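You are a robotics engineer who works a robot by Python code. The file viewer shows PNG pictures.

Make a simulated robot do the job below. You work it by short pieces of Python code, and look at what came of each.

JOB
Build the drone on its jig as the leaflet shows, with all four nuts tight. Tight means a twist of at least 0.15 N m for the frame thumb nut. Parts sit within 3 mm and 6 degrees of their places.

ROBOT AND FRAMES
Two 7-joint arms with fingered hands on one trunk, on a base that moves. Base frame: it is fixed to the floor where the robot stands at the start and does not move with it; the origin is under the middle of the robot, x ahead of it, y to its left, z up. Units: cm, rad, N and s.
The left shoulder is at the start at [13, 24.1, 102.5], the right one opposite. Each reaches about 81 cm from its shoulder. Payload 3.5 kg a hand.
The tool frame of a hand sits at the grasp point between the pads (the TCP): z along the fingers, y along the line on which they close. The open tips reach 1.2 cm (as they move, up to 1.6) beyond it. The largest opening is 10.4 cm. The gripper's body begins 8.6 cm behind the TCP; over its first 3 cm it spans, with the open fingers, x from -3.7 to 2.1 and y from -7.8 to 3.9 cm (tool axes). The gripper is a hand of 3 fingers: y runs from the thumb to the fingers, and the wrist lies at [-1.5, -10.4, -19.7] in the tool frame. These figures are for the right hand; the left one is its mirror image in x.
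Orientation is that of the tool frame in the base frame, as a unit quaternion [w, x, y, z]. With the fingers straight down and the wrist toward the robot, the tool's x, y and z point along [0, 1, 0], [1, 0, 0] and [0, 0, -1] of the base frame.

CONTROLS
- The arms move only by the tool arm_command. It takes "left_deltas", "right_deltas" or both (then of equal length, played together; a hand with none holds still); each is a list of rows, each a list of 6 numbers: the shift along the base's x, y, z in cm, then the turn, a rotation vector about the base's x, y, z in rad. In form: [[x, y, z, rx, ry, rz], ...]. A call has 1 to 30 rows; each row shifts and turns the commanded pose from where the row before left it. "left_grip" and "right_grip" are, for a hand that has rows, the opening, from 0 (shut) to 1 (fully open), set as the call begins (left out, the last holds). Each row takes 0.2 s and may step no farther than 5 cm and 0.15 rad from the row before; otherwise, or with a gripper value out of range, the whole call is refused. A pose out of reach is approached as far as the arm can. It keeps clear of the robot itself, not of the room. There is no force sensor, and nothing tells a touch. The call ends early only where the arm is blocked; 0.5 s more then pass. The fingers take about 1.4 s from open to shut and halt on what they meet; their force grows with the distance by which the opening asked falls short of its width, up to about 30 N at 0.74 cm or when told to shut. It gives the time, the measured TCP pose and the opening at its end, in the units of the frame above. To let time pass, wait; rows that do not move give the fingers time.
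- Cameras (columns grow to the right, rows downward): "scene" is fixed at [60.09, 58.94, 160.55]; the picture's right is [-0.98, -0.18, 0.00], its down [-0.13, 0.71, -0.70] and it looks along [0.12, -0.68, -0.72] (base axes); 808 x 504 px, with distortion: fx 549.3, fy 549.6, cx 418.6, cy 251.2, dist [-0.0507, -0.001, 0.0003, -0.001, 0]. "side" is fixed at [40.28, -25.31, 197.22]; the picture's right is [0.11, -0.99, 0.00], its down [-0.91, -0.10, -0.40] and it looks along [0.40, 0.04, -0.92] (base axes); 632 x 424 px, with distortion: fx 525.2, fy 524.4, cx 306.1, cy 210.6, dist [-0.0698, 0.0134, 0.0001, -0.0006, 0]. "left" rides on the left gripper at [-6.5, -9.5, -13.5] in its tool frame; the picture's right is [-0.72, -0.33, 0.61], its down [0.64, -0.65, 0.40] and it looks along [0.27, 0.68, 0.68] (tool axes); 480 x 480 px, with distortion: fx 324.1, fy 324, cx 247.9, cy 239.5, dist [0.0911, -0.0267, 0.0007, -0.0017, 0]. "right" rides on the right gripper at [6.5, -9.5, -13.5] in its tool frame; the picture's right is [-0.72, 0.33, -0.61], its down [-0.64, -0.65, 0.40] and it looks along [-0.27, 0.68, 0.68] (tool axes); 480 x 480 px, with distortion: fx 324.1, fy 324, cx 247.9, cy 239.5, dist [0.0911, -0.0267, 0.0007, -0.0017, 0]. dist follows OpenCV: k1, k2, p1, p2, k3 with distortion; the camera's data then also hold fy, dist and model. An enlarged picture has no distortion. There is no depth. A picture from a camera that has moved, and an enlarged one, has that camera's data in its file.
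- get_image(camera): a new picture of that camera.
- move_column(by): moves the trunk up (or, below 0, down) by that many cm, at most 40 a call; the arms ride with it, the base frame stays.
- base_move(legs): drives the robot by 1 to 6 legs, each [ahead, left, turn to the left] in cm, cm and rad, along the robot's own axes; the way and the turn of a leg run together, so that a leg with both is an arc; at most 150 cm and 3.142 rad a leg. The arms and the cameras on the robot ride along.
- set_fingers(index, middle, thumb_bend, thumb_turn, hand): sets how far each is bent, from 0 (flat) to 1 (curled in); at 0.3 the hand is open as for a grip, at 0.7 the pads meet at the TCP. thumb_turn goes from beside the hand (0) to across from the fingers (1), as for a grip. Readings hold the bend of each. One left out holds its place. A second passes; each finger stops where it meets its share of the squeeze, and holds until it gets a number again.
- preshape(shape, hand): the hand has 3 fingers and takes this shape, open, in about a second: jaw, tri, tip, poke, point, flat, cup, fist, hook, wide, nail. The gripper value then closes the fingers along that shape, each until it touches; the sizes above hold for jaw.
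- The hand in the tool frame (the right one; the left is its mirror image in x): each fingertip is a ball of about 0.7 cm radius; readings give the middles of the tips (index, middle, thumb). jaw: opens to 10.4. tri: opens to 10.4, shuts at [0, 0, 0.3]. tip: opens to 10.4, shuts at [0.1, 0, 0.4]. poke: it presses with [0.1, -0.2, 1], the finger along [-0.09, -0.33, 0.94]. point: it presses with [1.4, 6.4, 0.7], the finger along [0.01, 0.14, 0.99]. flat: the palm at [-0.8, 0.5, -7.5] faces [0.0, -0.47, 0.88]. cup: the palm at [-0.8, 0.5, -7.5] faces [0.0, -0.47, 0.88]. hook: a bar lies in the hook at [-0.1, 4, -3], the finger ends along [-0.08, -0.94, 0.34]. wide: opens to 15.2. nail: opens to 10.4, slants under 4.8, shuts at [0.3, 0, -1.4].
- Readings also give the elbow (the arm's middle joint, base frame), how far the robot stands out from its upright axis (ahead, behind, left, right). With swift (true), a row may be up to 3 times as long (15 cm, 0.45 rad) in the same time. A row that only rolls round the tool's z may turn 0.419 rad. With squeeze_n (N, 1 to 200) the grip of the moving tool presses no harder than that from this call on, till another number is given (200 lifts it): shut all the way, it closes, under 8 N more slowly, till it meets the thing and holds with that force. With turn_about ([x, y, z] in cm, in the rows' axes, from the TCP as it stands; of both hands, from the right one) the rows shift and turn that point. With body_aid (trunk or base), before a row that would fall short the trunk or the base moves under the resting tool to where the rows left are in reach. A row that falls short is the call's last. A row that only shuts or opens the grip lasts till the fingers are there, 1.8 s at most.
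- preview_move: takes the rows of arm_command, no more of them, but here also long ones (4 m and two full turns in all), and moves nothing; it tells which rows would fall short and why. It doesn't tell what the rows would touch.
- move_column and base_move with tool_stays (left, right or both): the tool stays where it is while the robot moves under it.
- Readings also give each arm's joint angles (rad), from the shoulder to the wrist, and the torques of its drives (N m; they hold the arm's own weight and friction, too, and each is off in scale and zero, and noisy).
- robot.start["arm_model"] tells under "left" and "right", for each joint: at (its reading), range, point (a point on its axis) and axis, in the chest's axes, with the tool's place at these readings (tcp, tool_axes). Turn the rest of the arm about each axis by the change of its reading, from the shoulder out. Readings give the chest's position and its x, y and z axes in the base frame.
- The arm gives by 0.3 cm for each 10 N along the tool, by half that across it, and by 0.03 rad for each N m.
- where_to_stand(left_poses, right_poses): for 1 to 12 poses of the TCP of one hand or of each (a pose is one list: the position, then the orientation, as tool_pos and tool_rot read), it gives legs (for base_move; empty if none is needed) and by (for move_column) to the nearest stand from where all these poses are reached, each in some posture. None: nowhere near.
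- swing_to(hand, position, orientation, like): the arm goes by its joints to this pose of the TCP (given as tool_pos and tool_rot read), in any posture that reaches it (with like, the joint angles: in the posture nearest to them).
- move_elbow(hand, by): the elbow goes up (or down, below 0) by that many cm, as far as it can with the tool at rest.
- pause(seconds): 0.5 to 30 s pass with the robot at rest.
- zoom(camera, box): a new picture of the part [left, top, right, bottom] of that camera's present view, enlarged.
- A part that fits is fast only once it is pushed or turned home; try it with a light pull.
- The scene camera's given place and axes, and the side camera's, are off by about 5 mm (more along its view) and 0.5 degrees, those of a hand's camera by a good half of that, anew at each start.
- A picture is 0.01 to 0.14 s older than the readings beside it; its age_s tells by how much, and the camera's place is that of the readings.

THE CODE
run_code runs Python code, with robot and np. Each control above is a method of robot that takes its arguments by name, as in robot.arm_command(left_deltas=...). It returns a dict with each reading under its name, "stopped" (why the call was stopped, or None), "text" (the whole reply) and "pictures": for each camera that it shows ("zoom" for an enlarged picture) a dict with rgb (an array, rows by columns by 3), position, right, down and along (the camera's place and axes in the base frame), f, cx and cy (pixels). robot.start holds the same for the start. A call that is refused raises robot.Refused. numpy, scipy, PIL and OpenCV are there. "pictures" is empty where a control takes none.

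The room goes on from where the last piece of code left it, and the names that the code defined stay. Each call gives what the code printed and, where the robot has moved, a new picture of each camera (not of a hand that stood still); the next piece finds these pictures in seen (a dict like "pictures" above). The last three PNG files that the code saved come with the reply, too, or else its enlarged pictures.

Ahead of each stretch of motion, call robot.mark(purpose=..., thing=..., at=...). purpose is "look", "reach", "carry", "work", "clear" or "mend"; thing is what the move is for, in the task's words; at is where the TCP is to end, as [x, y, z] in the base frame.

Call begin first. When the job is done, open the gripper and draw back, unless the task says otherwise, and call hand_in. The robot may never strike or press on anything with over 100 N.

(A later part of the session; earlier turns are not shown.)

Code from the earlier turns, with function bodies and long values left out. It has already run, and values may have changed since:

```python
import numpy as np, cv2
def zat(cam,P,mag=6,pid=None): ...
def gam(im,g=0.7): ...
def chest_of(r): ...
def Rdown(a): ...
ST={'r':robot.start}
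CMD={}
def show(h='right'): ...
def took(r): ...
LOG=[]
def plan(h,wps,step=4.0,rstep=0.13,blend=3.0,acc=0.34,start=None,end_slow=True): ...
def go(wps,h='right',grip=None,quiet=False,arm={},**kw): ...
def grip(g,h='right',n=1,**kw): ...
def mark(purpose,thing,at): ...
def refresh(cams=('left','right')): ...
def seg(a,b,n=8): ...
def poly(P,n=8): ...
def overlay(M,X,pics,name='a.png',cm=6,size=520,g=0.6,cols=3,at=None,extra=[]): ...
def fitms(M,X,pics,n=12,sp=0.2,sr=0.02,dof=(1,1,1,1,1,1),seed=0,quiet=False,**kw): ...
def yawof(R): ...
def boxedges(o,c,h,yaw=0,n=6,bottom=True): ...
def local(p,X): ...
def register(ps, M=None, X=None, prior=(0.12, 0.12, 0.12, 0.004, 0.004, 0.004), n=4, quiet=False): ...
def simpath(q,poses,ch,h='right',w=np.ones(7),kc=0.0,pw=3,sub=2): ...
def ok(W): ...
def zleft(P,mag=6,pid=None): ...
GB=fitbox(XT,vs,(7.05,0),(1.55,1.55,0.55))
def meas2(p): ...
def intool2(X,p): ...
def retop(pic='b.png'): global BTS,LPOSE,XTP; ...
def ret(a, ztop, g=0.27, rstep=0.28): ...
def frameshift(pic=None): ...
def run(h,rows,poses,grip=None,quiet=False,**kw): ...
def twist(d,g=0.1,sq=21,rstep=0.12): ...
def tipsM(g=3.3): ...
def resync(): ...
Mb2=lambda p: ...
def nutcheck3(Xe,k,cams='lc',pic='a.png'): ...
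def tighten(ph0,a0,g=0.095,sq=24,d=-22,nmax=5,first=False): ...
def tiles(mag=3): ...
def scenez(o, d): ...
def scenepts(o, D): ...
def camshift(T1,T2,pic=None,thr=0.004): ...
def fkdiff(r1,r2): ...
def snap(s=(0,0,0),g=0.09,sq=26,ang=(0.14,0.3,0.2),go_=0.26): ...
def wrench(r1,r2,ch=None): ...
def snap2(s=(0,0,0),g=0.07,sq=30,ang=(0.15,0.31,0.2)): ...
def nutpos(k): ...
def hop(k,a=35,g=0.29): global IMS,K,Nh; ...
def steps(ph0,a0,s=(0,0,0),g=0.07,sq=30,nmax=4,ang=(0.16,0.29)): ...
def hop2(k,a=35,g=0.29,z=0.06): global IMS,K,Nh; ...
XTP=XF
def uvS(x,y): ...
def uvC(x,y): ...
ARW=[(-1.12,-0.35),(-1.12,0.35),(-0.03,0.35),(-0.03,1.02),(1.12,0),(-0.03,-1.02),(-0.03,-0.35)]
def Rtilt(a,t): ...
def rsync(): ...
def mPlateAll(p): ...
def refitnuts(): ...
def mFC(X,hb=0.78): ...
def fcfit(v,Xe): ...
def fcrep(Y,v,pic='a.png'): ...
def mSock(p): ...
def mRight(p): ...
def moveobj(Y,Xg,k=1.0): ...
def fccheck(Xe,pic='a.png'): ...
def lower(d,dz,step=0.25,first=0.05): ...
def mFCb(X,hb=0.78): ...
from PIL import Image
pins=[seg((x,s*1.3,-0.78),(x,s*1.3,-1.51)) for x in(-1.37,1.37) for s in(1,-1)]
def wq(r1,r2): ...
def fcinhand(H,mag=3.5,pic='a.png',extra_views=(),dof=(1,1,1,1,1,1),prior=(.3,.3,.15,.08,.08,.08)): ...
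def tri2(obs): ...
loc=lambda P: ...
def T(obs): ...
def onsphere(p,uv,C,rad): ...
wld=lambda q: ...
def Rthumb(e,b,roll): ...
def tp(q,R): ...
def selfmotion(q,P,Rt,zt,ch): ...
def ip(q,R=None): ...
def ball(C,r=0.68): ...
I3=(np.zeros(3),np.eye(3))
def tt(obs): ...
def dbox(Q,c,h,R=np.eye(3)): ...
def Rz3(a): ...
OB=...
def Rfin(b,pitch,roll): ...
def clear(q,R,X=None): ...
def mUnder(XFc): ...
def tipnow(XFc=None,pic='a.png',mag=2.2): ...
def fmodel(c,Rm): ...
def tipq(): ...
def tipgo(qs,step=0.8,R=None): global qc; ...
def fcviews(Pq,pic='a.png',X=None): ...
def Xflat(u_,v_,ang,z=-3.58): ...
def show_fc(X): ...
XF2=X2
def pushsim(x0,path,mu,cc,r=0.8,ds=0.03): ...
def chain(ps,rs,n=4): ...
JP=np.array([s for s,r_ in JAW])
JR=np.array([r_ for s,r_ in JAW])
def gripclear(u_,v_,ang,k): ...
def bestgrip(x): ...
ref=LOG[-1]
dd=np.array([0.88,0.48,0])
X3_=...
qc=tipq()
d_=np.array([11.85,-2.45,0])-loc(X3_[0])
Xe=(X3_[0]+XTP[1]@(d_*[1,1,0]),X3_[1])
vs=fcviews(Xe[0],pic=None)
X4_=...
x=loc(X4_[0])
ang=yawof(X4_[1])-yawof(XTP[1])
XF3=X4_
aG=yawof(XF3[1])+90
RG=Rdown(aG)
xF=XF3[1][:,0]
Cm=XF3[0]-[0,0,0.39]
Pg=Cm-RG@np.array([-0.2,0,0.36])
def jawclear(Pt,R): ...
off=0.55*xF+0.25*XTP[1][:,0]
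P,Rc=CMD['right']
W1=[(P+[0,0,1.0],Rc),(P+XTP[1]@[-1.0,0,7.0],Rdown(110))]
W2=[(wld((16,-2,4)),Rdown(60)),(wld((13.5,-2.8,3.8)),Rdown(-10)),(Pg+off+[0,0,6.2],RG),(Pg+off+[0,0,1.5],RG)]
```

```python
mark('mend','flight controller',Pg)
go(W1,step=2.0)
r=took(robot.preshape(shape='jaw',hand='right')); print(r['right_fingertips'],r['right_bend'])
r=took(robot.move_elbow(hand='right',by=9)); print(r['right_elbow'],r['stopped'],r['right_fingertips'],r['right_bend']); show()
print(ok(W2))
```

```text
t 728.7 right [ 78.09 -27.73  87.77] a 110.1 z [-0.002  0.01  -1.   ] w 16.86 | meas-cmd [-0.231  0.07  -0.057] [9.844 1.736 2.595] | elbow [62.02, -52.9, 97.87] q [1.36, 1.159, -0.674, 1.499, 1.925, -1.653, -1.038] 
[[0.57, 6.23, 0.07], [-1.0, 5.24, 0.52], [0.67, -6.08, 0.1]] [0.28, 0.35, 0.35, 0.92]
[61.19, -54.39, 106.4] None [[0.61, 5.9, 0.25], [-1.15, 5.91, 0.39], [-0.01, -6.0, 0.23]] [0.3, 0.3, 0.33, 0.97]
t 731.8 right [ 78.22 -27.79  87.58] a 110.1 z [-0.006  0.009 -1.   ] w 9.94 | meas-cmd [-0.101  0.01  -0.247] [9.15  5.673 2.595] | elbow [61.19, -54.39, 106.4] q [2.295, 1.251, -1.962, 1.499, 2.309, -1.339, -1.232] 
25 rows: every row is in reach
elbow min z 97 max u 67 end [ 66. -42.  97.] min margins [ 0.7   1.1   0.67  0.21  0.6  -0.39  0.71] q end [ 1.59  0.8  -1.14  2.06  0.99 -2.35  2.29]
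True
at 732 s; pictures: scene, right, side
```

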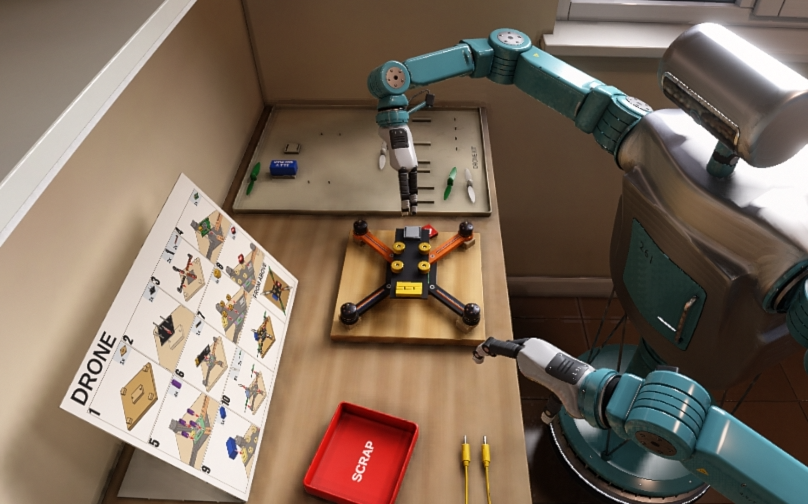

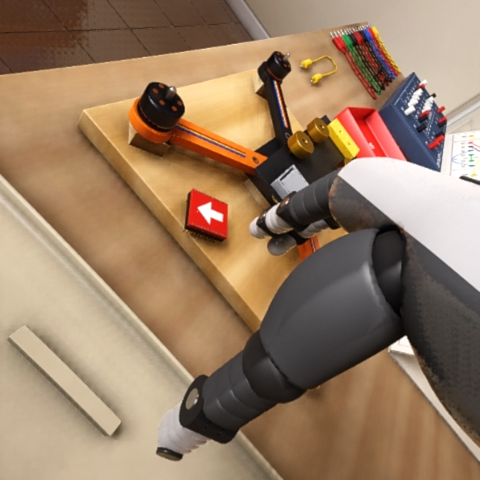

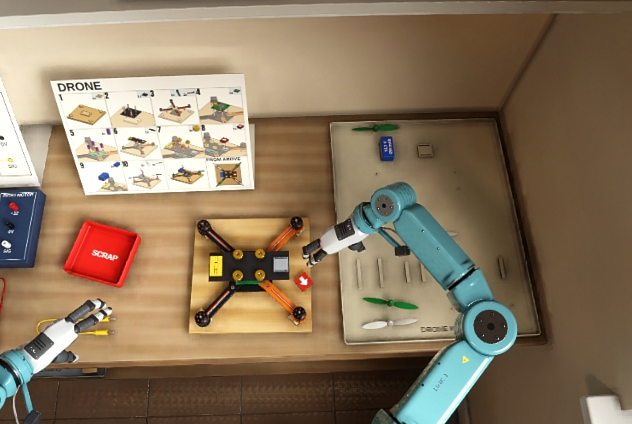

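```python
retop(pic=None); XS=(XTP[0]+XTP[1]@[GB[0],GB[1],0.79],XTP[1])
vs=fcviews(XF3[0],pic=None)
XF3=fitms(mFCb(XF3),XF3,[vs[0],vs[3],vs[2]],n=30,sp=0.1,sr=0.03,dof=(1,1,1,0,0,1),rng=(0.15,0.1,0.06,0.04),prior=(.3,.3,.2,.05,.05,.1)); show_fc(XF3)
aG=yawof(XF3[1])+90; RG=Rdown(aG); xF=XF3[1][:,0]; Cm=XF3[0]-[0,0,0.39]; Pg=Cm-RG@np.array([-0.2,0,0.36])
chn=chest_of(ST['r']); qn=np.array(ST['r']['right_joint angles'])
W2=[(wld((16,-2,3.5)),Rdown(60)),(wld((13.5,-2.8,3.3)),Rdown(-10)),(Pg+off+[0,0,5.8],RG),(Pg+off+[0,0,1.5],RG)]
rows,poses=plan('right',W2); o=simpath(qn,poses,chn,kc=0.0); print([(int(e[2]),round(float(q[5]),2)) for q,e in o])
for zt in (104,108,112,116):
    print(zt,[x.round(2) for x in selfmotion(o[-1][0],Pg,RG,zt,chn)],selfmotion(o[-1][0],Pg+[0,0,7],RG,zt,chn)[0].round(2))
```

```text
fit [73.806 -9.212 87.096] yaw -81.85 z [-0.003 -0.002  1.   ] inl [(136, 165), (139, 163)] sd [0.006 0.007 0.013 0.002 0.005 0.001]
reg left [-0.302  0.057  0.372] [-9.332  1.293 -1.576] score 0.125
fit [ 72.969 -21.076  83.607] yaw -134.54 z [ 0.001 -0.     1.   ] inl [(75, 81), (46, 52), (58, 62)] sd [0.008 0.009 0.008 0.006]
FC in frame [11.629 -2.519 -3.467] arrow angle -52.7 z axis [-0.001  0.004  1.   ]
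[(106, -1.32), (106, -1.27), (106, -1.2), (105, -1.14), (105, -1.1), (105, -1.08), (105, -1.08), (105, -1.1), (105, -1.12), (105, -1.16), (106, -1.22), (106, -1.28), (107, -1.35), (108, -1.43), (109, -1.5), (110, -1.58), (111, -1.65), (112, -1.71), (112, -1.76), (112, -1.81), (113, -1.85), (113, -1.88), (112, -1.85), (111, -1.83)]
104 [array([ 1.95,  0.84, -1.63,  2.05,  1.2 , -2.06,  2.43]), array([ 66.62, -42.59, 104.  ])] [ 1.91  0.81 -1.35  2.01  1.23 -2.28  2.31]
108 [array([ 2.16,  0.81, -1.88,  2.05,  1.31, -1.91,  2.48]), array([ 66.24, -42.23, 108.  ])] [ 2.13  0.83 -1.61  2.01  1.35 -2.13  2.37]
112 [array([ 2.35,  0.75, -2.12,  2.05,  1.4 , -1.75,  2.51]), array([ 65.39, -41.27, 112.  ])] [ 2.34  0.8  -1.86  2.01  1.45 -1.98  2.4 ]
116 [array([ 2.52,  0.65, -2.34,  2.05,  1.49, -1.58,  2.54]), array([ 63.99, -39.61, 116.  ])] [ 2.54  0.74 -2.11  2.01  1.55 -1.81  2.41]
at 732 s; pictures: 2610_zoom.png, 2611_zoom.png, 2612_zoom.png
```

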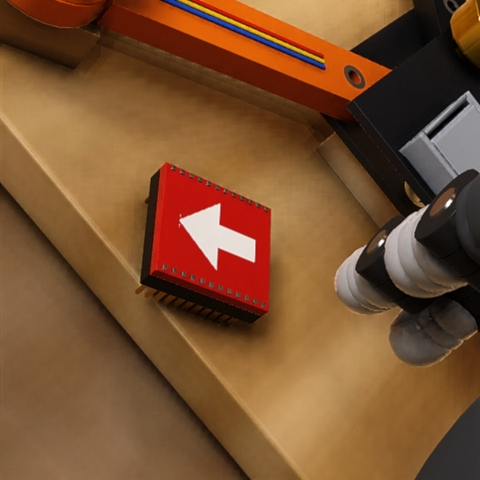

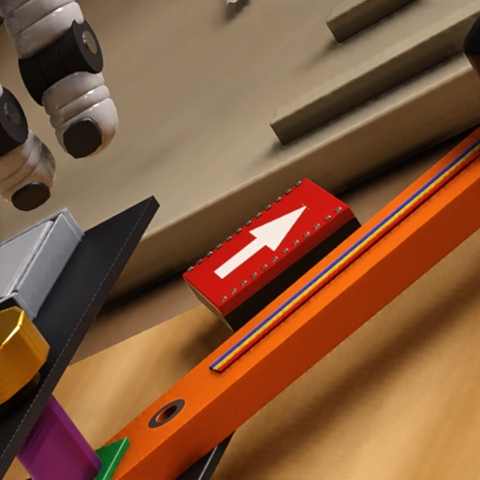

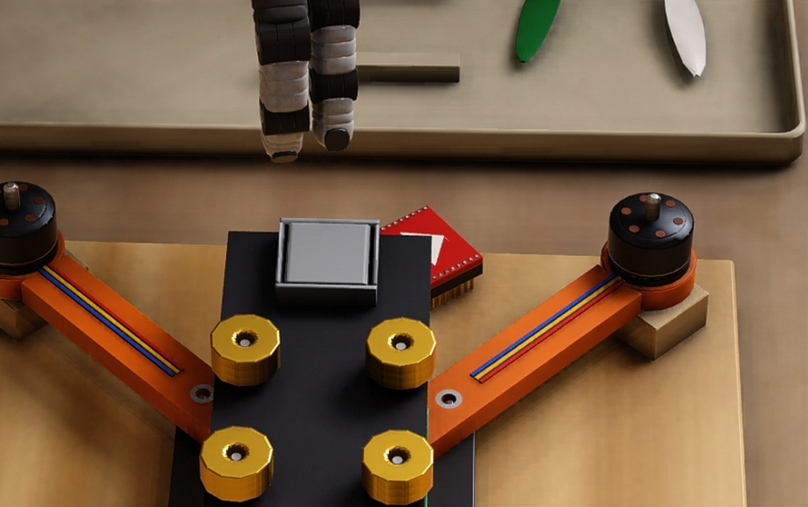

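```python
XF3=(np.r_[XF3[0][:2],83.56],XF3[1]); Cm=XF3[0]-[0,0,0.39]; Pg=Cm-RG@np.array([-0.2,0,0.36])
off=0.6*xF+0.3*XTP[1][:,0]
print([jawclear(Pg+off+[0,0,dz],RG) for dz in (5.8,5,4,3,2,1.3)],jawclear(Pg,RG))
W2=[(wld((16,-2,3.5)),Rdown(60)),(wld((13.5,-2.8,3.3)),Rdown(-10)),(Pg+off+[0,0,5.8],RG),(Pg+off+[0,0,1.4],RG)]
go(W2,grip=0.44,blend=2.0)
print(ST['r']['right_fingertips'])
refresh(); p=zat('right',XF3[0],3.0)
Xr=fitms(mFCb(XF3),XF3,[p],n=30,sp=0.15,sr=0.03,dof=(1,1,0,0,0,1),rng=(0.2,0.12,0.06,0.04),prior=(.4,.4,.2,.03,.03,.1))
Xr3=fitms(mFCb(Xr),Xr,[p],n=20,sp=0.1,sr=0.01,dof=(1,1,1,0,0,1),rng=(0.12,0.06,0.04),prior=(.4,.4,.3,.03,.03,.1))
print(intool2(Xr,p)[0],intool2(Xr3,p)[0],intool2(XF3,p)[0],meas2(p)[0]-CMD['right'][0])
overlay(mFCb(Xr),Xr,[p],name='a.png',cm=4.5,size=800,extra=[(pins,Xr)])
```

```text
[(1.83, 'top'), (1.29, 'top'), (0.93, 'top'), (0.9, 'top'), (0.98, 'top'), (1.14, 'top')] (0.43, 'board')
t 737.1 right [ 72.56 -21.65  84.9 ] a -44.5 z [ 0.006 -0.004 -1.   ] w 4.55 | meas-cmd [-0.171  0.008 -0.03 ] [-3.989 -6.008  1.313] | elbow [65.14, -42.05, 112.71] q [2.37, 0.775, -2.108, 2.089, 1.407, -1.785, 2.519] 
[[0.65, 3.03, 0.34], [-0.96, 3.02, 0.42], [0.0, -3.09, 0.23]]
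fit [ 72.864 -20.912  83.56 ] yaw -129.90 z [ 0.001 -0.     1.   ] inl [(36, 49)] sd [0.011 0.011 0.01 ]
fit [ 73.201 -20.932  83.367] yaw -133.93 z [ 0.001 -0.     1.   ] inl [(38, 49)] sd [0.017 0.041 0.064 0.012]
[ 0.818 -0.442  1.284] [ 1.04 -0.19  1.48] [ 0.776 -0.252  1.286] [-0.139 -0.142 -0.085]
at 737 s; pictures: scene, right, side, a.png
```

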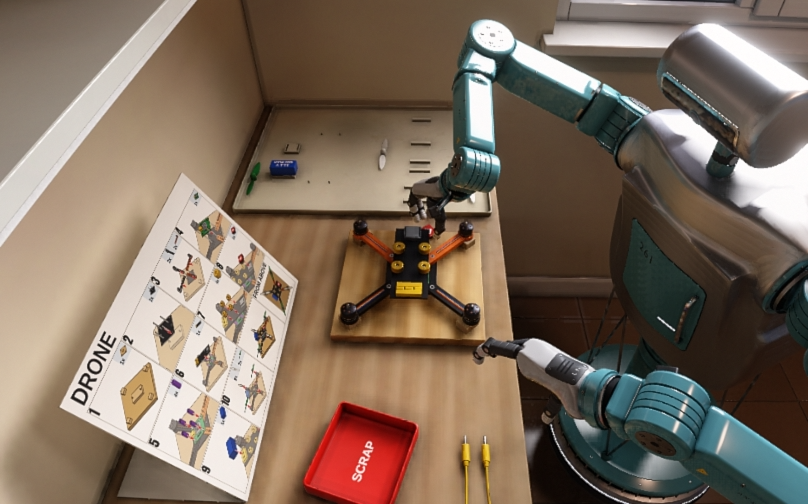

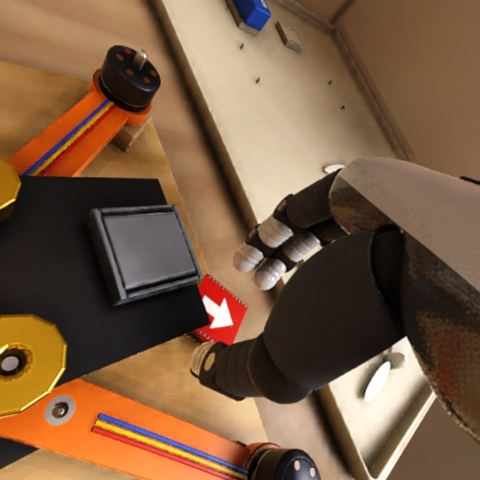

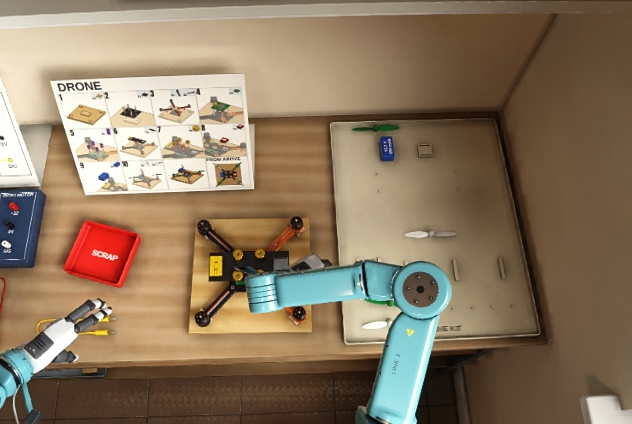

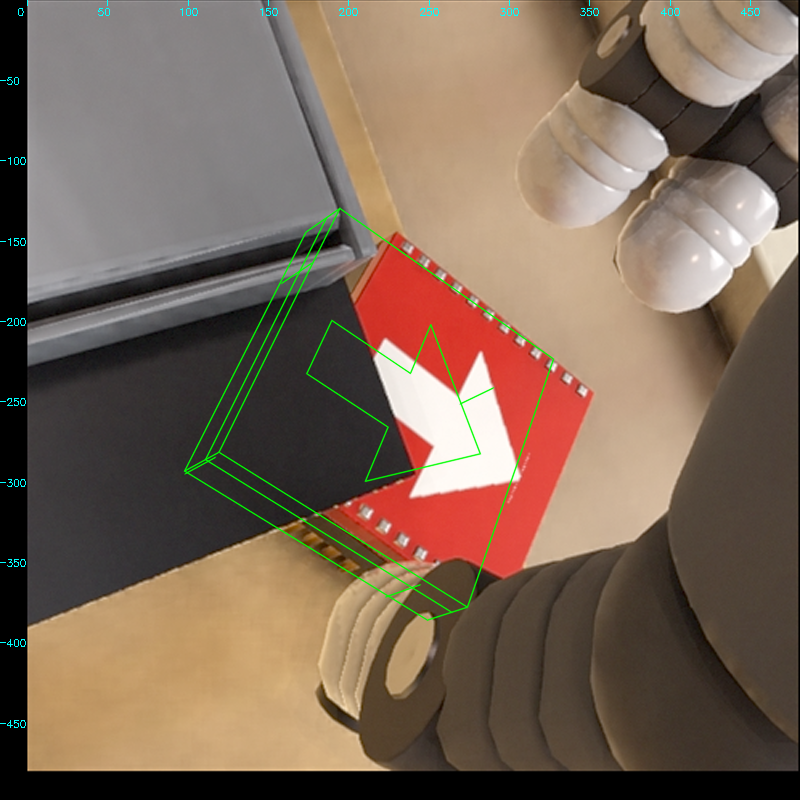

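```python
c,Rm=meas2(p)
X0=(XF3[0]+Rm@[-0.65,0.1,0],XF3[1])
MV=poly([(x,y,0) for x,y in ARW],6)[1:-1]+[seg((-1.6,1.6,0),(1.6,1.6,0),14),seg((1.6,1.6,0),(1.6,-0.6,0),10),seg((-1.6,1.6,0),(-1.6,0.6,0),5)]
Xr=fitms(MV,X0,[p],n=40,sp=0.15,sr=0.03,dof=(1,1,0,0,0,1),rng=(0.2,0.12,0.06,0.04),prior=(.6,.6,.2,.03,.03,.1))
print(intool2(Xr,p)[0],Xr[0]-XF3[0])
pw=zat('right',XS[0],1.5)
Ms=lambda p_:boxedges(local(p_,XTP),(GB[0],GB[1],GB[4]),GB[2:],0,14)+[seg((8.8,-3.3,0),(8.8,3.3,0),24),seg((8.8,-3.3,0),(4,-3.3,0),14),seg((8.8,3.3,0),(4,3.3,0),14)]
Yp=fitms(Ms,XTP,[pw],n=40,sp=0.3,sr=0.004,rng=(0.3,0.12,0.06,0.04),prior=(.5,.5,.5,.006,.006,.006)); print(Yp[0]+Yp[1]@[7,0,0]-wld((7,0,0)))
vs=fcviews(XF3[0],pic=None)
tips=[c+Rm@np.array(t) for t in ST['r']['right_fingertips']]
overlay(mFCb(XF3),XF3,[vs[2],vs[3]],name='b.png',cm=5,size=800,extra=[(ball(t),I3) for t in tips])
overlay(mFCb(Xr),Xr,[p,pw],name='a.png',cm=4.5,size=800,extra=[(Ms,Yp)])
```

```text
fit [ 72.55  -21.434  83.558] yaw -133.83 z [ 0.001 -0.     1.   ] inl [(48, 58)] sd [0.008 0.01  0.009]
[ 0.226 -0.299  1.285] [-0.419 -0.358 -0.002]
fit [73.692 -9.298 87.038] yaw -81.96 z [0.005 0.    1.   ] inl [(129, 130)] sd [0.024 0.015 0.052 0.005 0.006 0.004]
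[-0.127 -0.087 -0.051]
at 737 s; pictures: b.png, a.png
```

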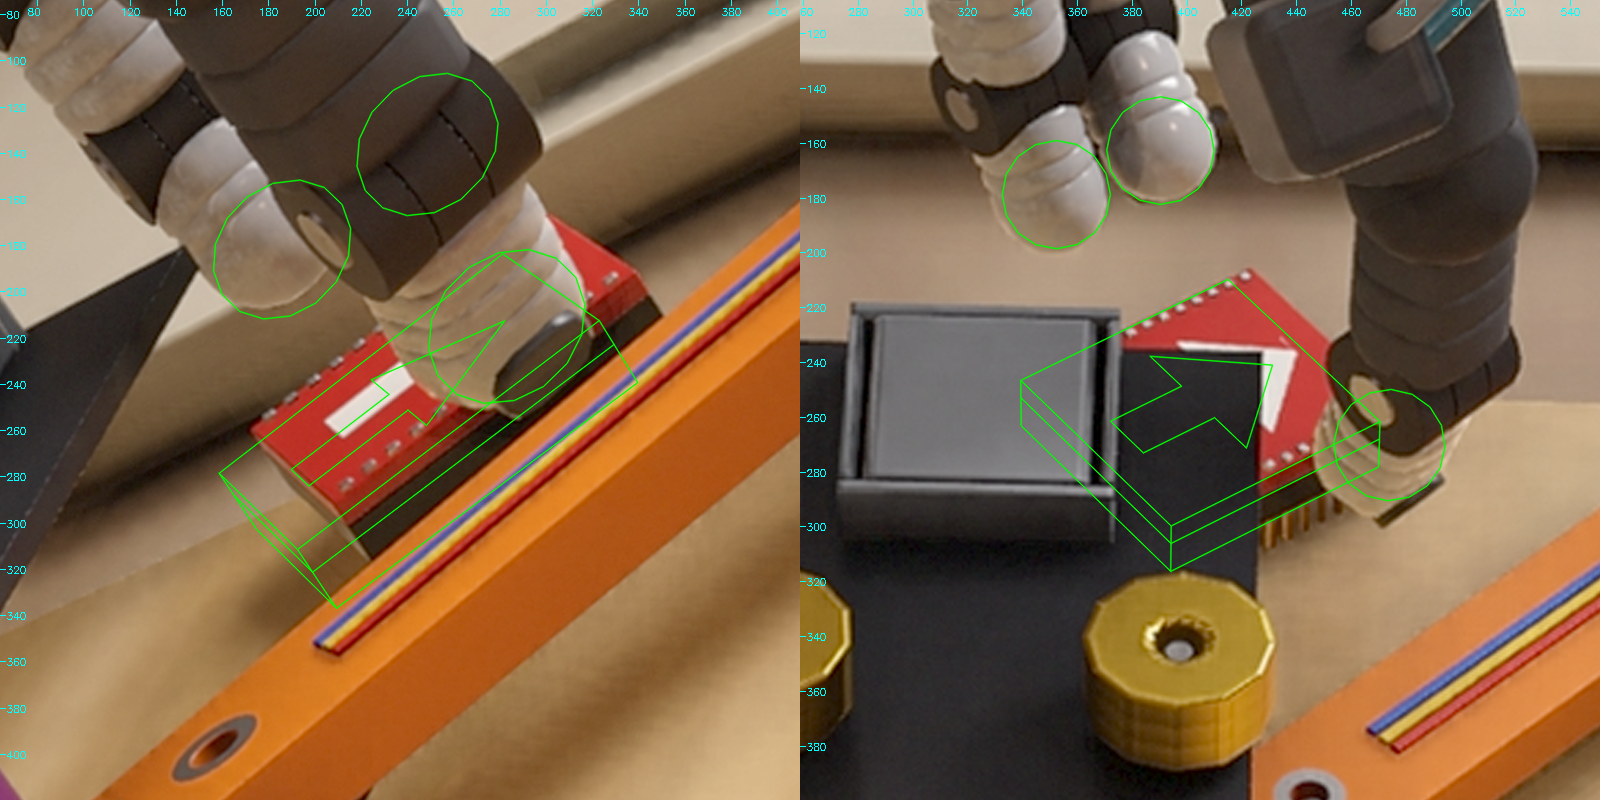

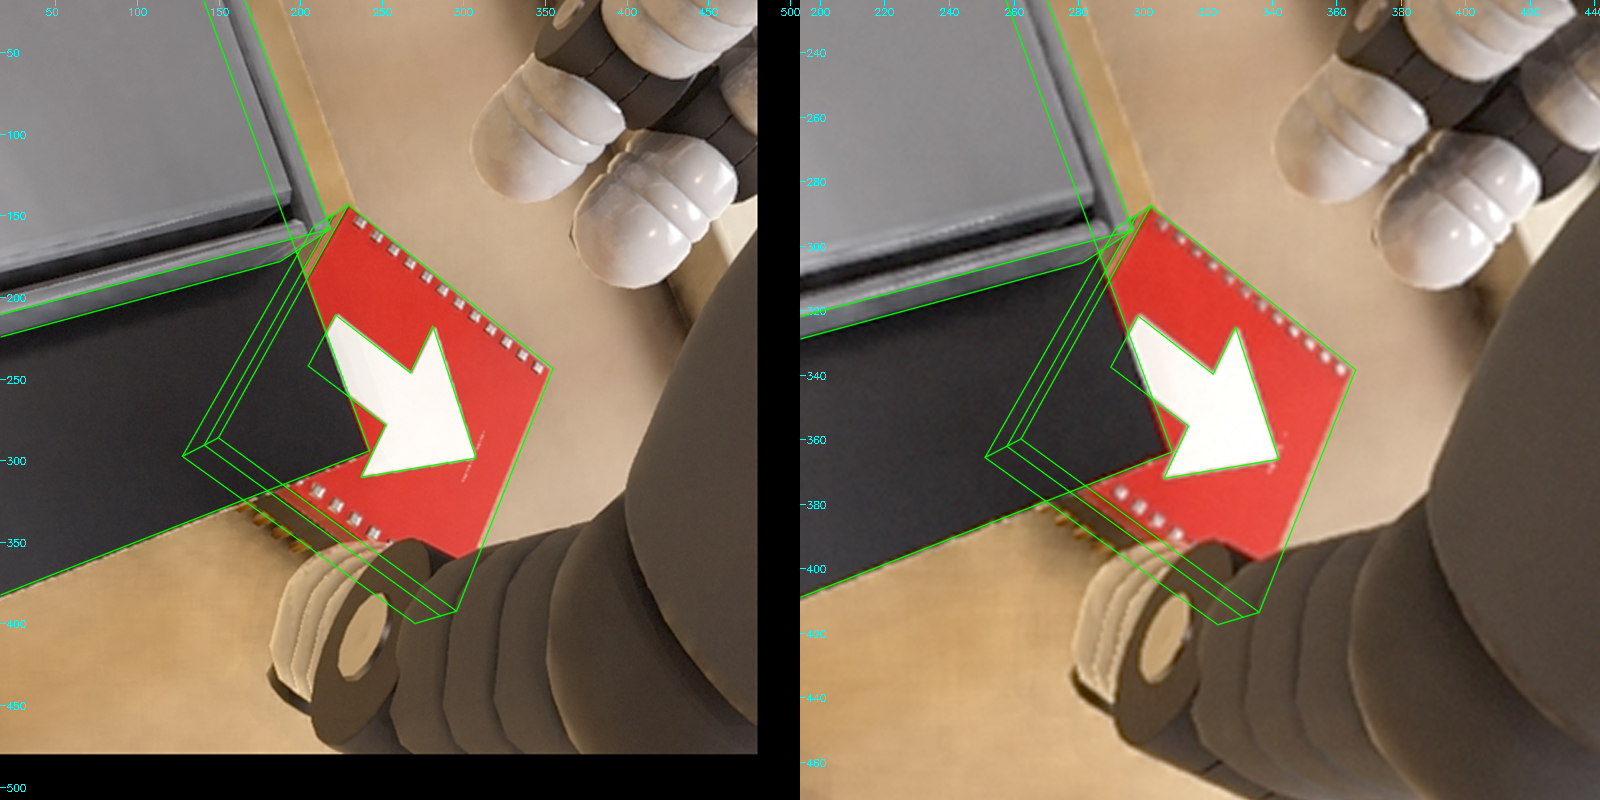

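```python
H=intool2(Xr,p)[0]; d=Rm@(H-np.array([-0.15,0.0,-0.03])); print(d)
P,Rc=CMD['right']; Rn=Rz3(0.6)@Rc
print(jawclear(c+d,Rm),jawclear(c+d*[1,1,0.1],Rm))
go([(P+d*[0.8,0.8,0.25],Rn),(P+d,Rn)],step=0.8,blend=0.3,quiet=True)
grip(0.24,squeeze_n=8)
print(ST['r']['right_fingertips'],ST['r']['right_bend'])
refresh(); p=zat('right',Xr[0],3.0); c,Rm=meas2(p)
Xr2=fitms(MV,Xr,[p],n=40,sp=0.15,sr=0.03,dof=(1,1,0,0,0,1),rng=(0.2,0.12,0.06,0.04),prior=(.6,.6,.2,.03,.03,.1)); print(intool2(Xr2,p))
vs=fcviews(Xr2[0],pic=None)
overlay(mFCb(Xr2),Xr2,[p,vs[2],vs[3]],name='a.png',cm=4,size=640)
```

```text
[ 0.064  0.473 -1.316]
(0.42, 'near') (1.16, 'near')
t 739.9 right [ 72.78 -21.12  83.61] a -44.0 z [ 0.009 -0.005 -1.   ] w 2.56 | meas-cmd [-0.015  0.065 -0.004] [-5.012 -8.647 -1.013] | elbow [65.3, -41.32, 112.53] q [2.337, 0.75, -2.129, 2.073, 1.381, -1.752, 2.534] 
  tips [[0.62, 1.8, 0.32], [-1.21, 1.89, 0.38], [-0.02, -2.05, 0.32]] [0.61, 0.61, 0.6, 1.0]
[[0.62, 1.8, 0.32], [-1.21, 1.89, 0.38], [-0.02, -2.05, 0.32]] [0.61, 0.61, 0.6, 1.0]
fit [ 72.382 -21.198  83.558] yaw -133.86 z [ 0.001 -0.     1.   ] inl [(34, 45)] sd [0.01  0.012 0.011]
(array([-0.217, -0.172,  0.044]), array([[-1.   ,  0.002,  0.002],
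       [ 0.002,  1.   ,  0.011],
       [-0.002,  0.011, -1.   ]]))
at 740 s; pictures: scene, right, side, a.png
```

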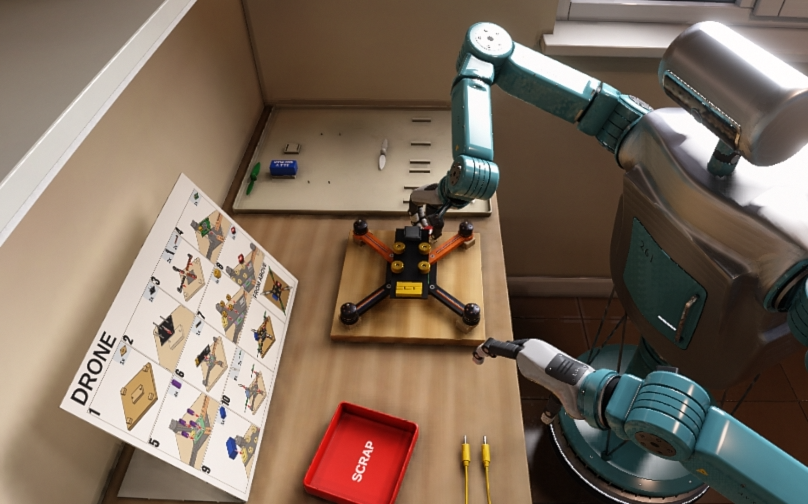

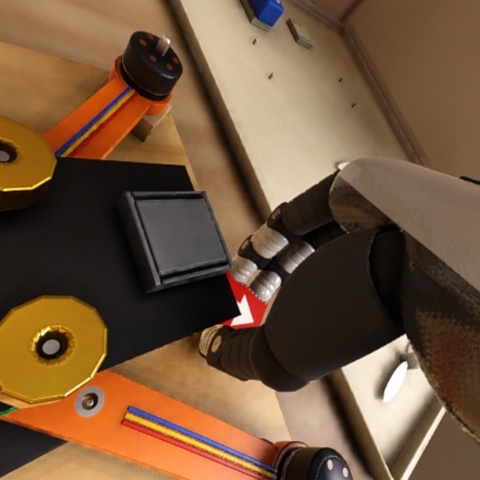

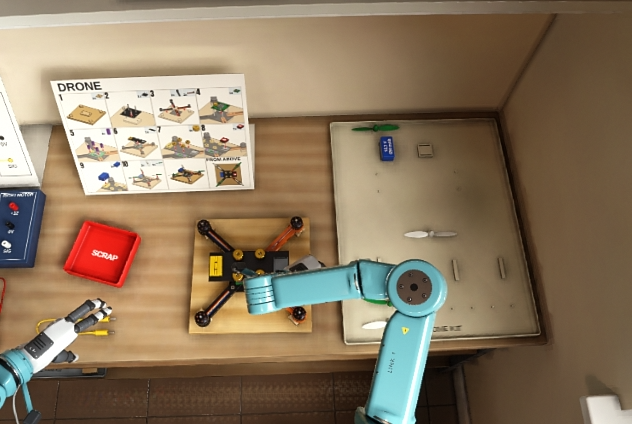

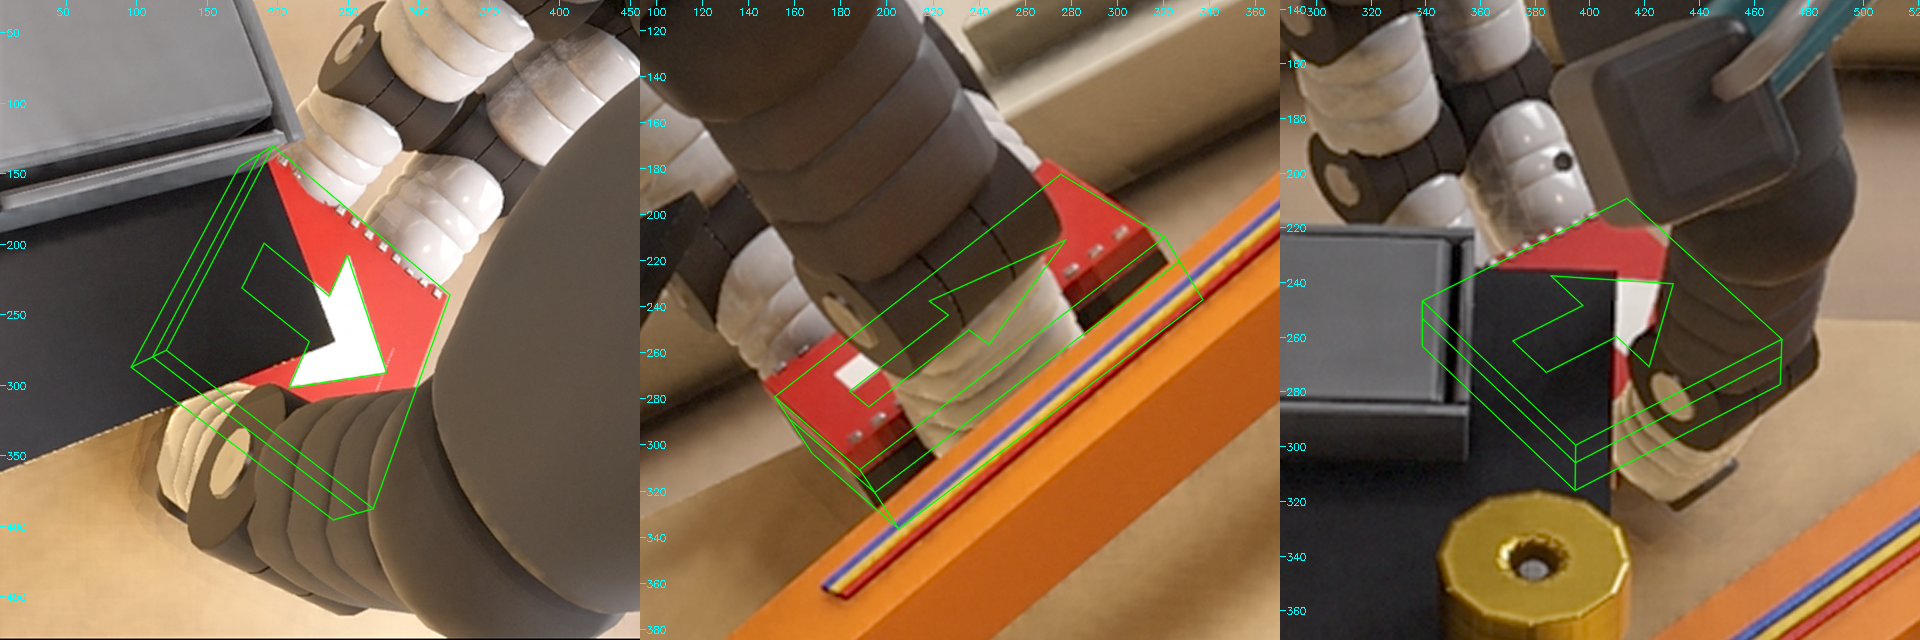

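```python
for r in LOG:
    if r.get('right_shape')=='jaw' and 655<r['time_s']: print(r['time_s'],r['right_width'],r['right_bend'],r['right_fingertips'])
lb=zleft(XTP[0]+[0,0,0.5],4); register([vs[2],lb],mPlateAll,XTP,prior=(.15,.15,.15,.003,.003,.003),n=8)
pw=zat('right',XS[0],1.5); p4=zat('right',Xr2[0],4.0); register([pw,p4],Ms,XTP,prior=(.3,.3,.3,.005,.005,.005),n=20)
Y=fitms(mFCb(Xr2),Xr2,[p4,vs[2],vs[3]],n=40,sp=0.12,sr=0.03,rng=(0.15,0.1,0.06,0.04),prior=(.4,.4,.4,.1,.1,.1)); show_fc(Y)
tips=[c+Rm@np.array(t) for t in ST['r']['right_fingertips']]
print([ (Y[1].T@(t-Y[0])).round(2) for t in tips])
overlay(mFCb(Y),Y,[p4,vs[2]],name='a.png',cm=3,size=950,extra=[(ball(t),I3) for t in tips])
Image.fromarray(gam(p4['rgb'],0.7)).resize((1100,1100),Image.LANCZOS).save('b.png')
```

```text
656.4 1.25 [0.69, 0.66, 0.65, 1.0] [[0.78, 1.04, 0.26], [-1.12, 1.3, 0.25], [-0.55, -1.12, 0.07]]
657.6 2.86 [0.6, 0.6, 0.58, 1.0] [[0.79, 2.1, 0.37], [-1.09, 1.96, 0.23], [0.0, -2.08, 0.19]]
660.0 3.16 [0.59, 0.59, 0.57, 1.0] [[0.61, 2.24, 0.37], [-1.16, 2.21, 0.25], [-0.05, -2.27, 0.25]]
661.9 1.29 [0.65, 0.66, 0.64, 1.0] [[0.87, 1.42, 0.43], [-1.23, 1.22, 0.28], [-0.31, -1.2, 0.13]]
663.2 2.68 [0.6, 0.6, 0.6, 1.0] [[0.73, 2.07, 0.42], [-1.05, 2.05, 0.3], [-0.17, -2.22, 0.33]]
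664.9 1.34 [0.67, 0.66, 0.64, 1.0] [[0.79, 1.28, 0.25], [-1.1, 1.27, 0.29], [-0.67, -1.41, 0.27]]
666.4 2.67 [0.6, 0.6, 0.6, 1.0] [[0.65, 1.99, 0.36], [-1.12, 1.95, 0.34], [-0.02, -2.08, 0.28]]
669.1 3.03 [0.58, 0.59, 0.59, 1.0] [[0.51, 2.21, 0.4], [-1.19, 2.15, 0.24], [-0.09, -2.23, 0.31]]
671.2 0.74 [0.72, 0.67, 0.75, 1.0] [[0.88, 0.33, 0.15], [-1.05, 1.12, 0.27], [0.03, 0.95, -0.64]]
672.7 2.76 [0.6, 0.6, 0.58, 1.0] [[0.74, 2.05, 0.34], [-1.05, 1.96, 0.32], [0.01, -2.4, 0.32]]
677.0 4.08 [0.53, 0.53, 0.54, 1.0] [[0.63, 2.88, 0.39], [-1.19, 2.89, 0.45], [-0.09, -2.84, 0.32]]
678.0 4.08 [0.53, 0.53, 0.54, 1.0] [[0.63, 2.88, 0.39], [-1.19, 2.89, 0.45], [-0.09, -2.84, 0.32]]
679.1 2.92 [0.59, 0.59, 0.59, 1.0] [[0.57, 2.18, 0.4], [-1.09, 2.14, 0.42], [0.0, -2.11, 0.31]]
683.5 2.92 [0.59, 0.59, 0.59, 1.0] [[0.57, 2.18, 0.4], [-1.09, 2.14, 0.42], [0.1, -2.13, 0.32]]
684.0 2.92 [0.59, 0.59, 0.59, 1.0] [[0.57, 2.18, 0.4], [-1.09, 2.14, 0.42], [0.1, -2.13, 0.32]]
685.3 2.83 [0.59, 0.59, 0.6, 1.0] [[0.61, 2.04, 0.41], [-1.09, 2.14, 0.42], [-0.06, -2.25, 0.27]]
686.8 2.26 [0.69, 0.67, 0.84, 1.0] [[0.53, 1.2, 0.07], [-1.11, 1.35, 0.14], [0.09, 0.06, -0.39]]
689.1 2.28 [0.61, 0.61, 0.61, 1.0] [[0.64, 1.82, 0.38], [-1.06, 1.98, 0.43], [-0.02, -2.01, 0.3]]
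692.7 4.38 [0.53, 0.52, 0.54, 1.0] [[0.59, 3.02, 0.41], [-1.16, 2.99, 0.44], [0.01, -2.96, 0.27]]
693.5 4.38 [0.53, 0.52, 0.54, 1.0] [[0.59, 3.02, 0.41], [-1.16, 2.99, 0.44], [0.01, -2.96, 0.27]]
694.0 4.43 [0.53, 0.52, 0.54, 1.0] [[0.59, 3.02, 0.41], [-1.16, 2.99, 0.44], [-0.02, -3.13, 0.27]]
694.8 4.48 [0.53, 0.52, 0.52, 1.0] [[0.59, 3.02, 0.41], [-1.16, 2.99, 0.44], [0.06, -2.99, 0.37]]
696.2 2.76 [0.61, 0.6, 0.57, 1.0] [[0.58, 1.8, 0.39], [-1.12, 1.87, 0.31], [0.03, -2.49, 0.35]]
697.3 2.8 [0.61, 0.6, 0.56, 1.0] [[0.6, 1.86, 0.39], [-1.12, 1.87, 0.31], [0.04, -2.55, 0.28]]
701.8 2.53 [0.59, 0.59, 0.61, 1.0] [[0.58, 2.19, 0.44], [-1.06, 2.13, 0.31], [-0.05, -2.14, 0.34]]
706.0 2.53 [0.59, 0.59, 0.61, 1.0] [[0.58, 2.19, 0.44], [-1.06, 2.13, 0.31], [-0.05, -2.14, 0.34]]
729.6 9.26 [0.28, 0.35, 0.35, 0.92] [[0.57, 6.23, 0.07], [-1.0, 5.24, 0.52], [0.67, -6.08, 0.1]]
731.8 9.94 [0.3, 0.3, 0.33, 0.97] [[0.61, 5.9, 0.25], [-1.15, 5.91, 0.39], [-0.01, -6.0, 0.23]]
737.1 4.55 [0.52, 0.52, 0.52, 1.0] [[0.65, 3.03, 0.34], [-0.96, 3.02, 0.42], [0.0, -3.09, 0.23]]
738.4 4.55 [0.52, 0.52, 0.52, 1.0] [[0.65, 3.03, 0.34], [-0.96, 3.02, 0.42], [0.0, -3.09, 0.23]]
739.9 2.56 [0.61, 0.61, 0.6, 1.0] [[0.62, 1.8, 0.32], [-1.21, 1.89, 0.38], [-0.02, -2.05, 0.32]]
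reg left [ 0.239 -0.208 -0.202] [ 8.123 -9.916 -5.469] score 0.086
reg right [ 0.155 -0.027 -0.01 ] [ 0.999 -8.797  1.403] score 0.110
fit [ 72.421 -21.142  83.426] yaw -134.44 z [-0.063  0.057  0.996] inl [(23, 29), (81, 94), (39, 51)] sd [0.009 0.013 0.012 0.006 0.006 0.006]
FC in frame [11.618 -3.072 -3.646] arrow angle -52.6 z axis [-0.067 -0.051  0.996]
[array([-0.79,  1.96, -0.29]), array([ 1.04,  2.06, -0.36]), array([-0.11, -1.87, -0.  ])]
at 740 s; pictures: a.png, b.png
```

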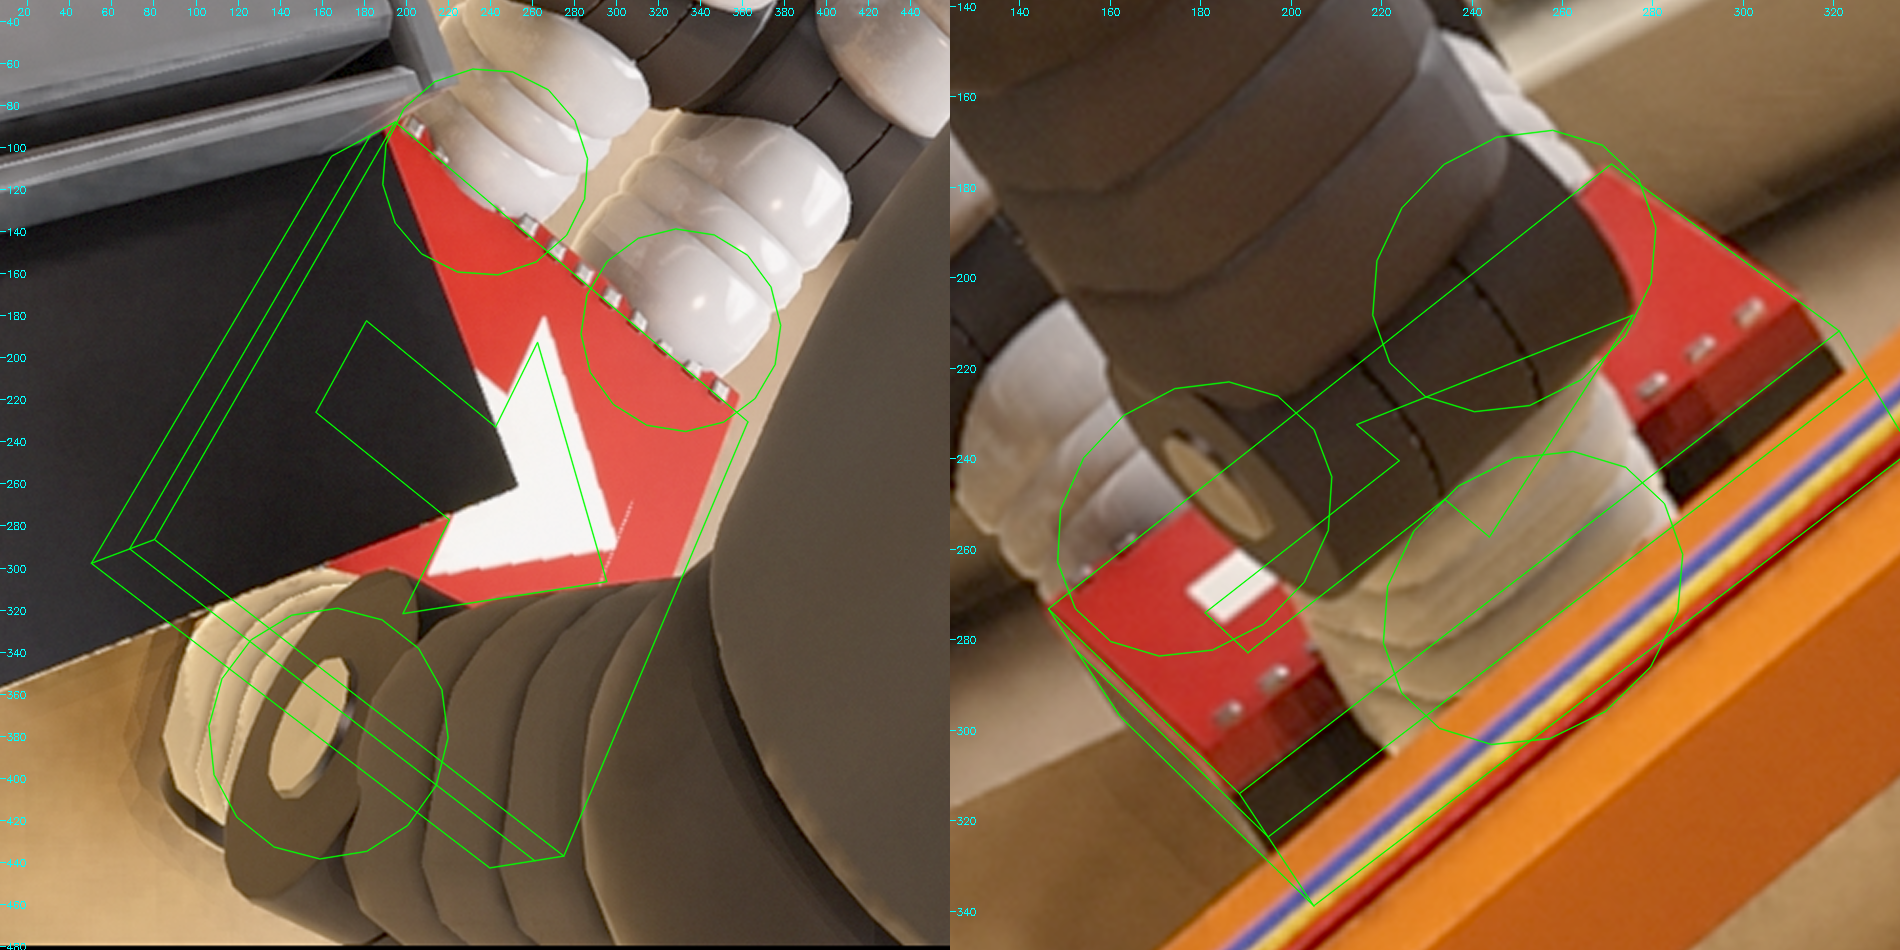

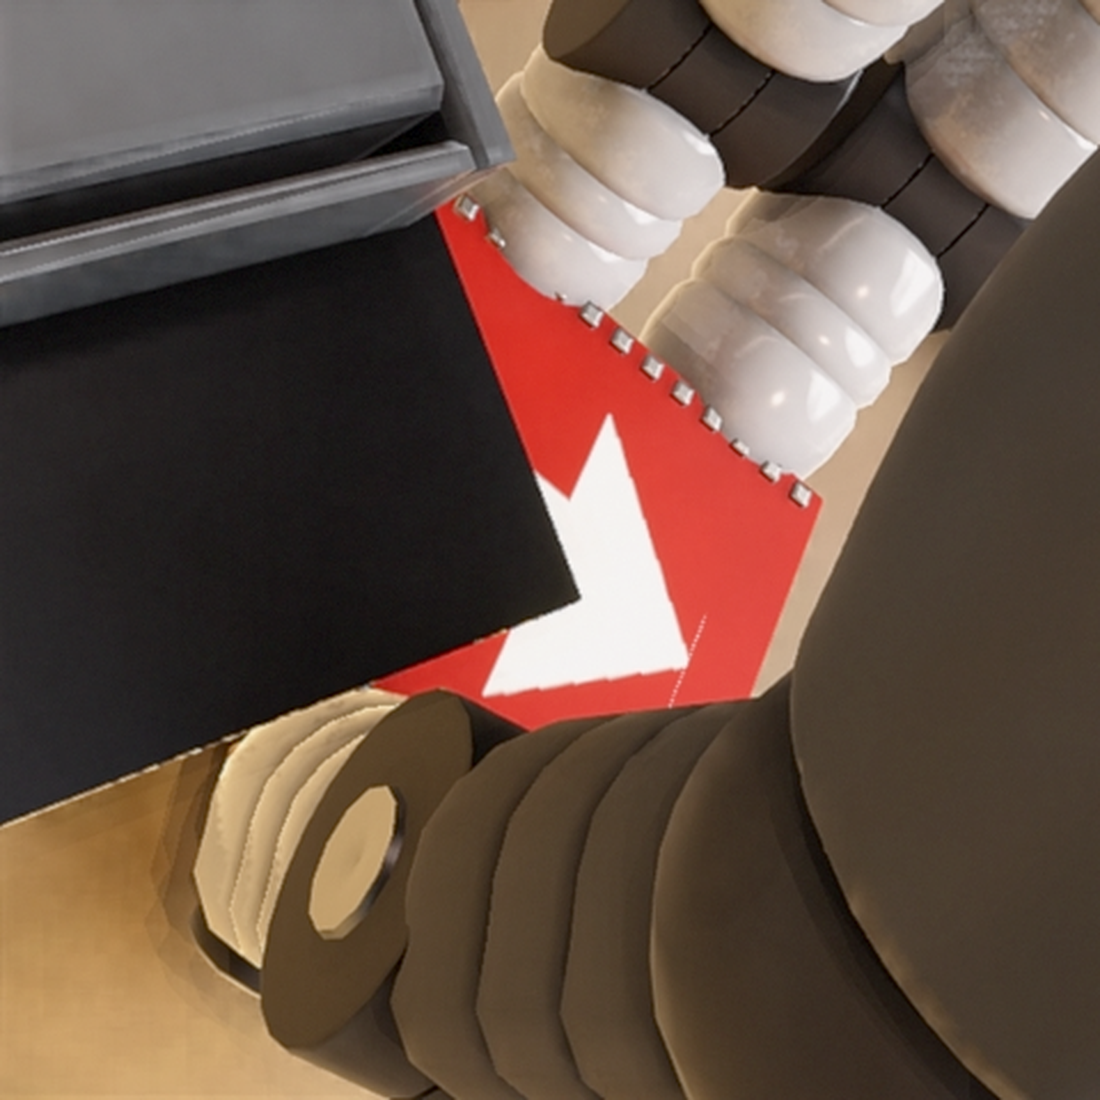

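```python
print(ARW)
sc=vs[3]
def Mvis(p_):
    if p_ is p4 or p_.get('cam')=='right': return poly([(x,y,0) for x,y in ARW],6)+[seg((1.6,1.6,0),(1.6,-0.3,0),10)]
    if p_.get('cam')=='scene': return [seg((-0.3,1.6,0),(1.2,1.6,0),10)]+poly([(x,y,0) for x,y in ARW],6)
    return [seg((-1.6,-1.6,0),(-1.6,1.6,0),14),seg((1.6,-1.6,0),(1.6,1.0,0),12),seg((-1.6,-1.6,0),(-0.9,-1.6,0),5),seg((0.8,-1.6,0),(1.6,-1.6,0),5),seg((-1.6,-1.6,-.3),(-0.9,-1.6,-.3),5),seg((0.8,-1.6,-.3),(1.6,-1.6,-.3),5),seg((-1.6,1.6,0),(-.6,1.6,0),6),seg((1.6,-1.6,0),(1.6,-1.6,-.7),4)]
l2=zleft(Xr2[0],6); lb=zleft(wld((4,-2,0)),4); register([l2,lb],mPlateAll,XTP,prior=(.1,.1,.1,.002,.002,.002),n=12)
X0=(Xr2[0]+[0,0,0.1],Xr2[1])
Y=fitms(Mvis,X0,[p4,sc,l2],n=60,sp=0.12,sr=0.02,rng=(0.15,0.1,0.06,0.04),prior=(.4,.4,.4,.06,.06,.06)); show_fc(Y)
print([ (Y[1].T@(t-Y[0])).round(2) for t in tips])
overlay(mFCb(Y),Y,[p4,sc,l2],name='a.png',cm=3,size=650,extra=[(ball(t),I3) for t in tips])
```

```text
[(-1.12, -0.35), (-1.12, 0.35), (-0.03, 0.35), (-0.03, 1.02), (1.12, 0), (-0.03, -1.02), (-0.03, -0.35)]
reg left [ 0.216 -0.183 -0.197] [ 7.3   -8.878 -4.212] score 0.075
fit [ 72.589 -21.281  83.484] yaw -135.10 z [ 0.01  -0.017  1.   ] inl [(25, 32), (18, 25), (54, 54)] sd [0.01  0.017 0.015 0.007 0.007 0.006]
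FC in frame [11.779 -2.925 -3.588] arrow angle -53.3 z axis [0.017 0.01  1.   ]
[array([-0.79,  1.76, -0.15]), array([ 1.04,  1.88, -0.2 ]), array([-0.07, -2.08, -0.26])]
at 740 s; pictures: a.png
```

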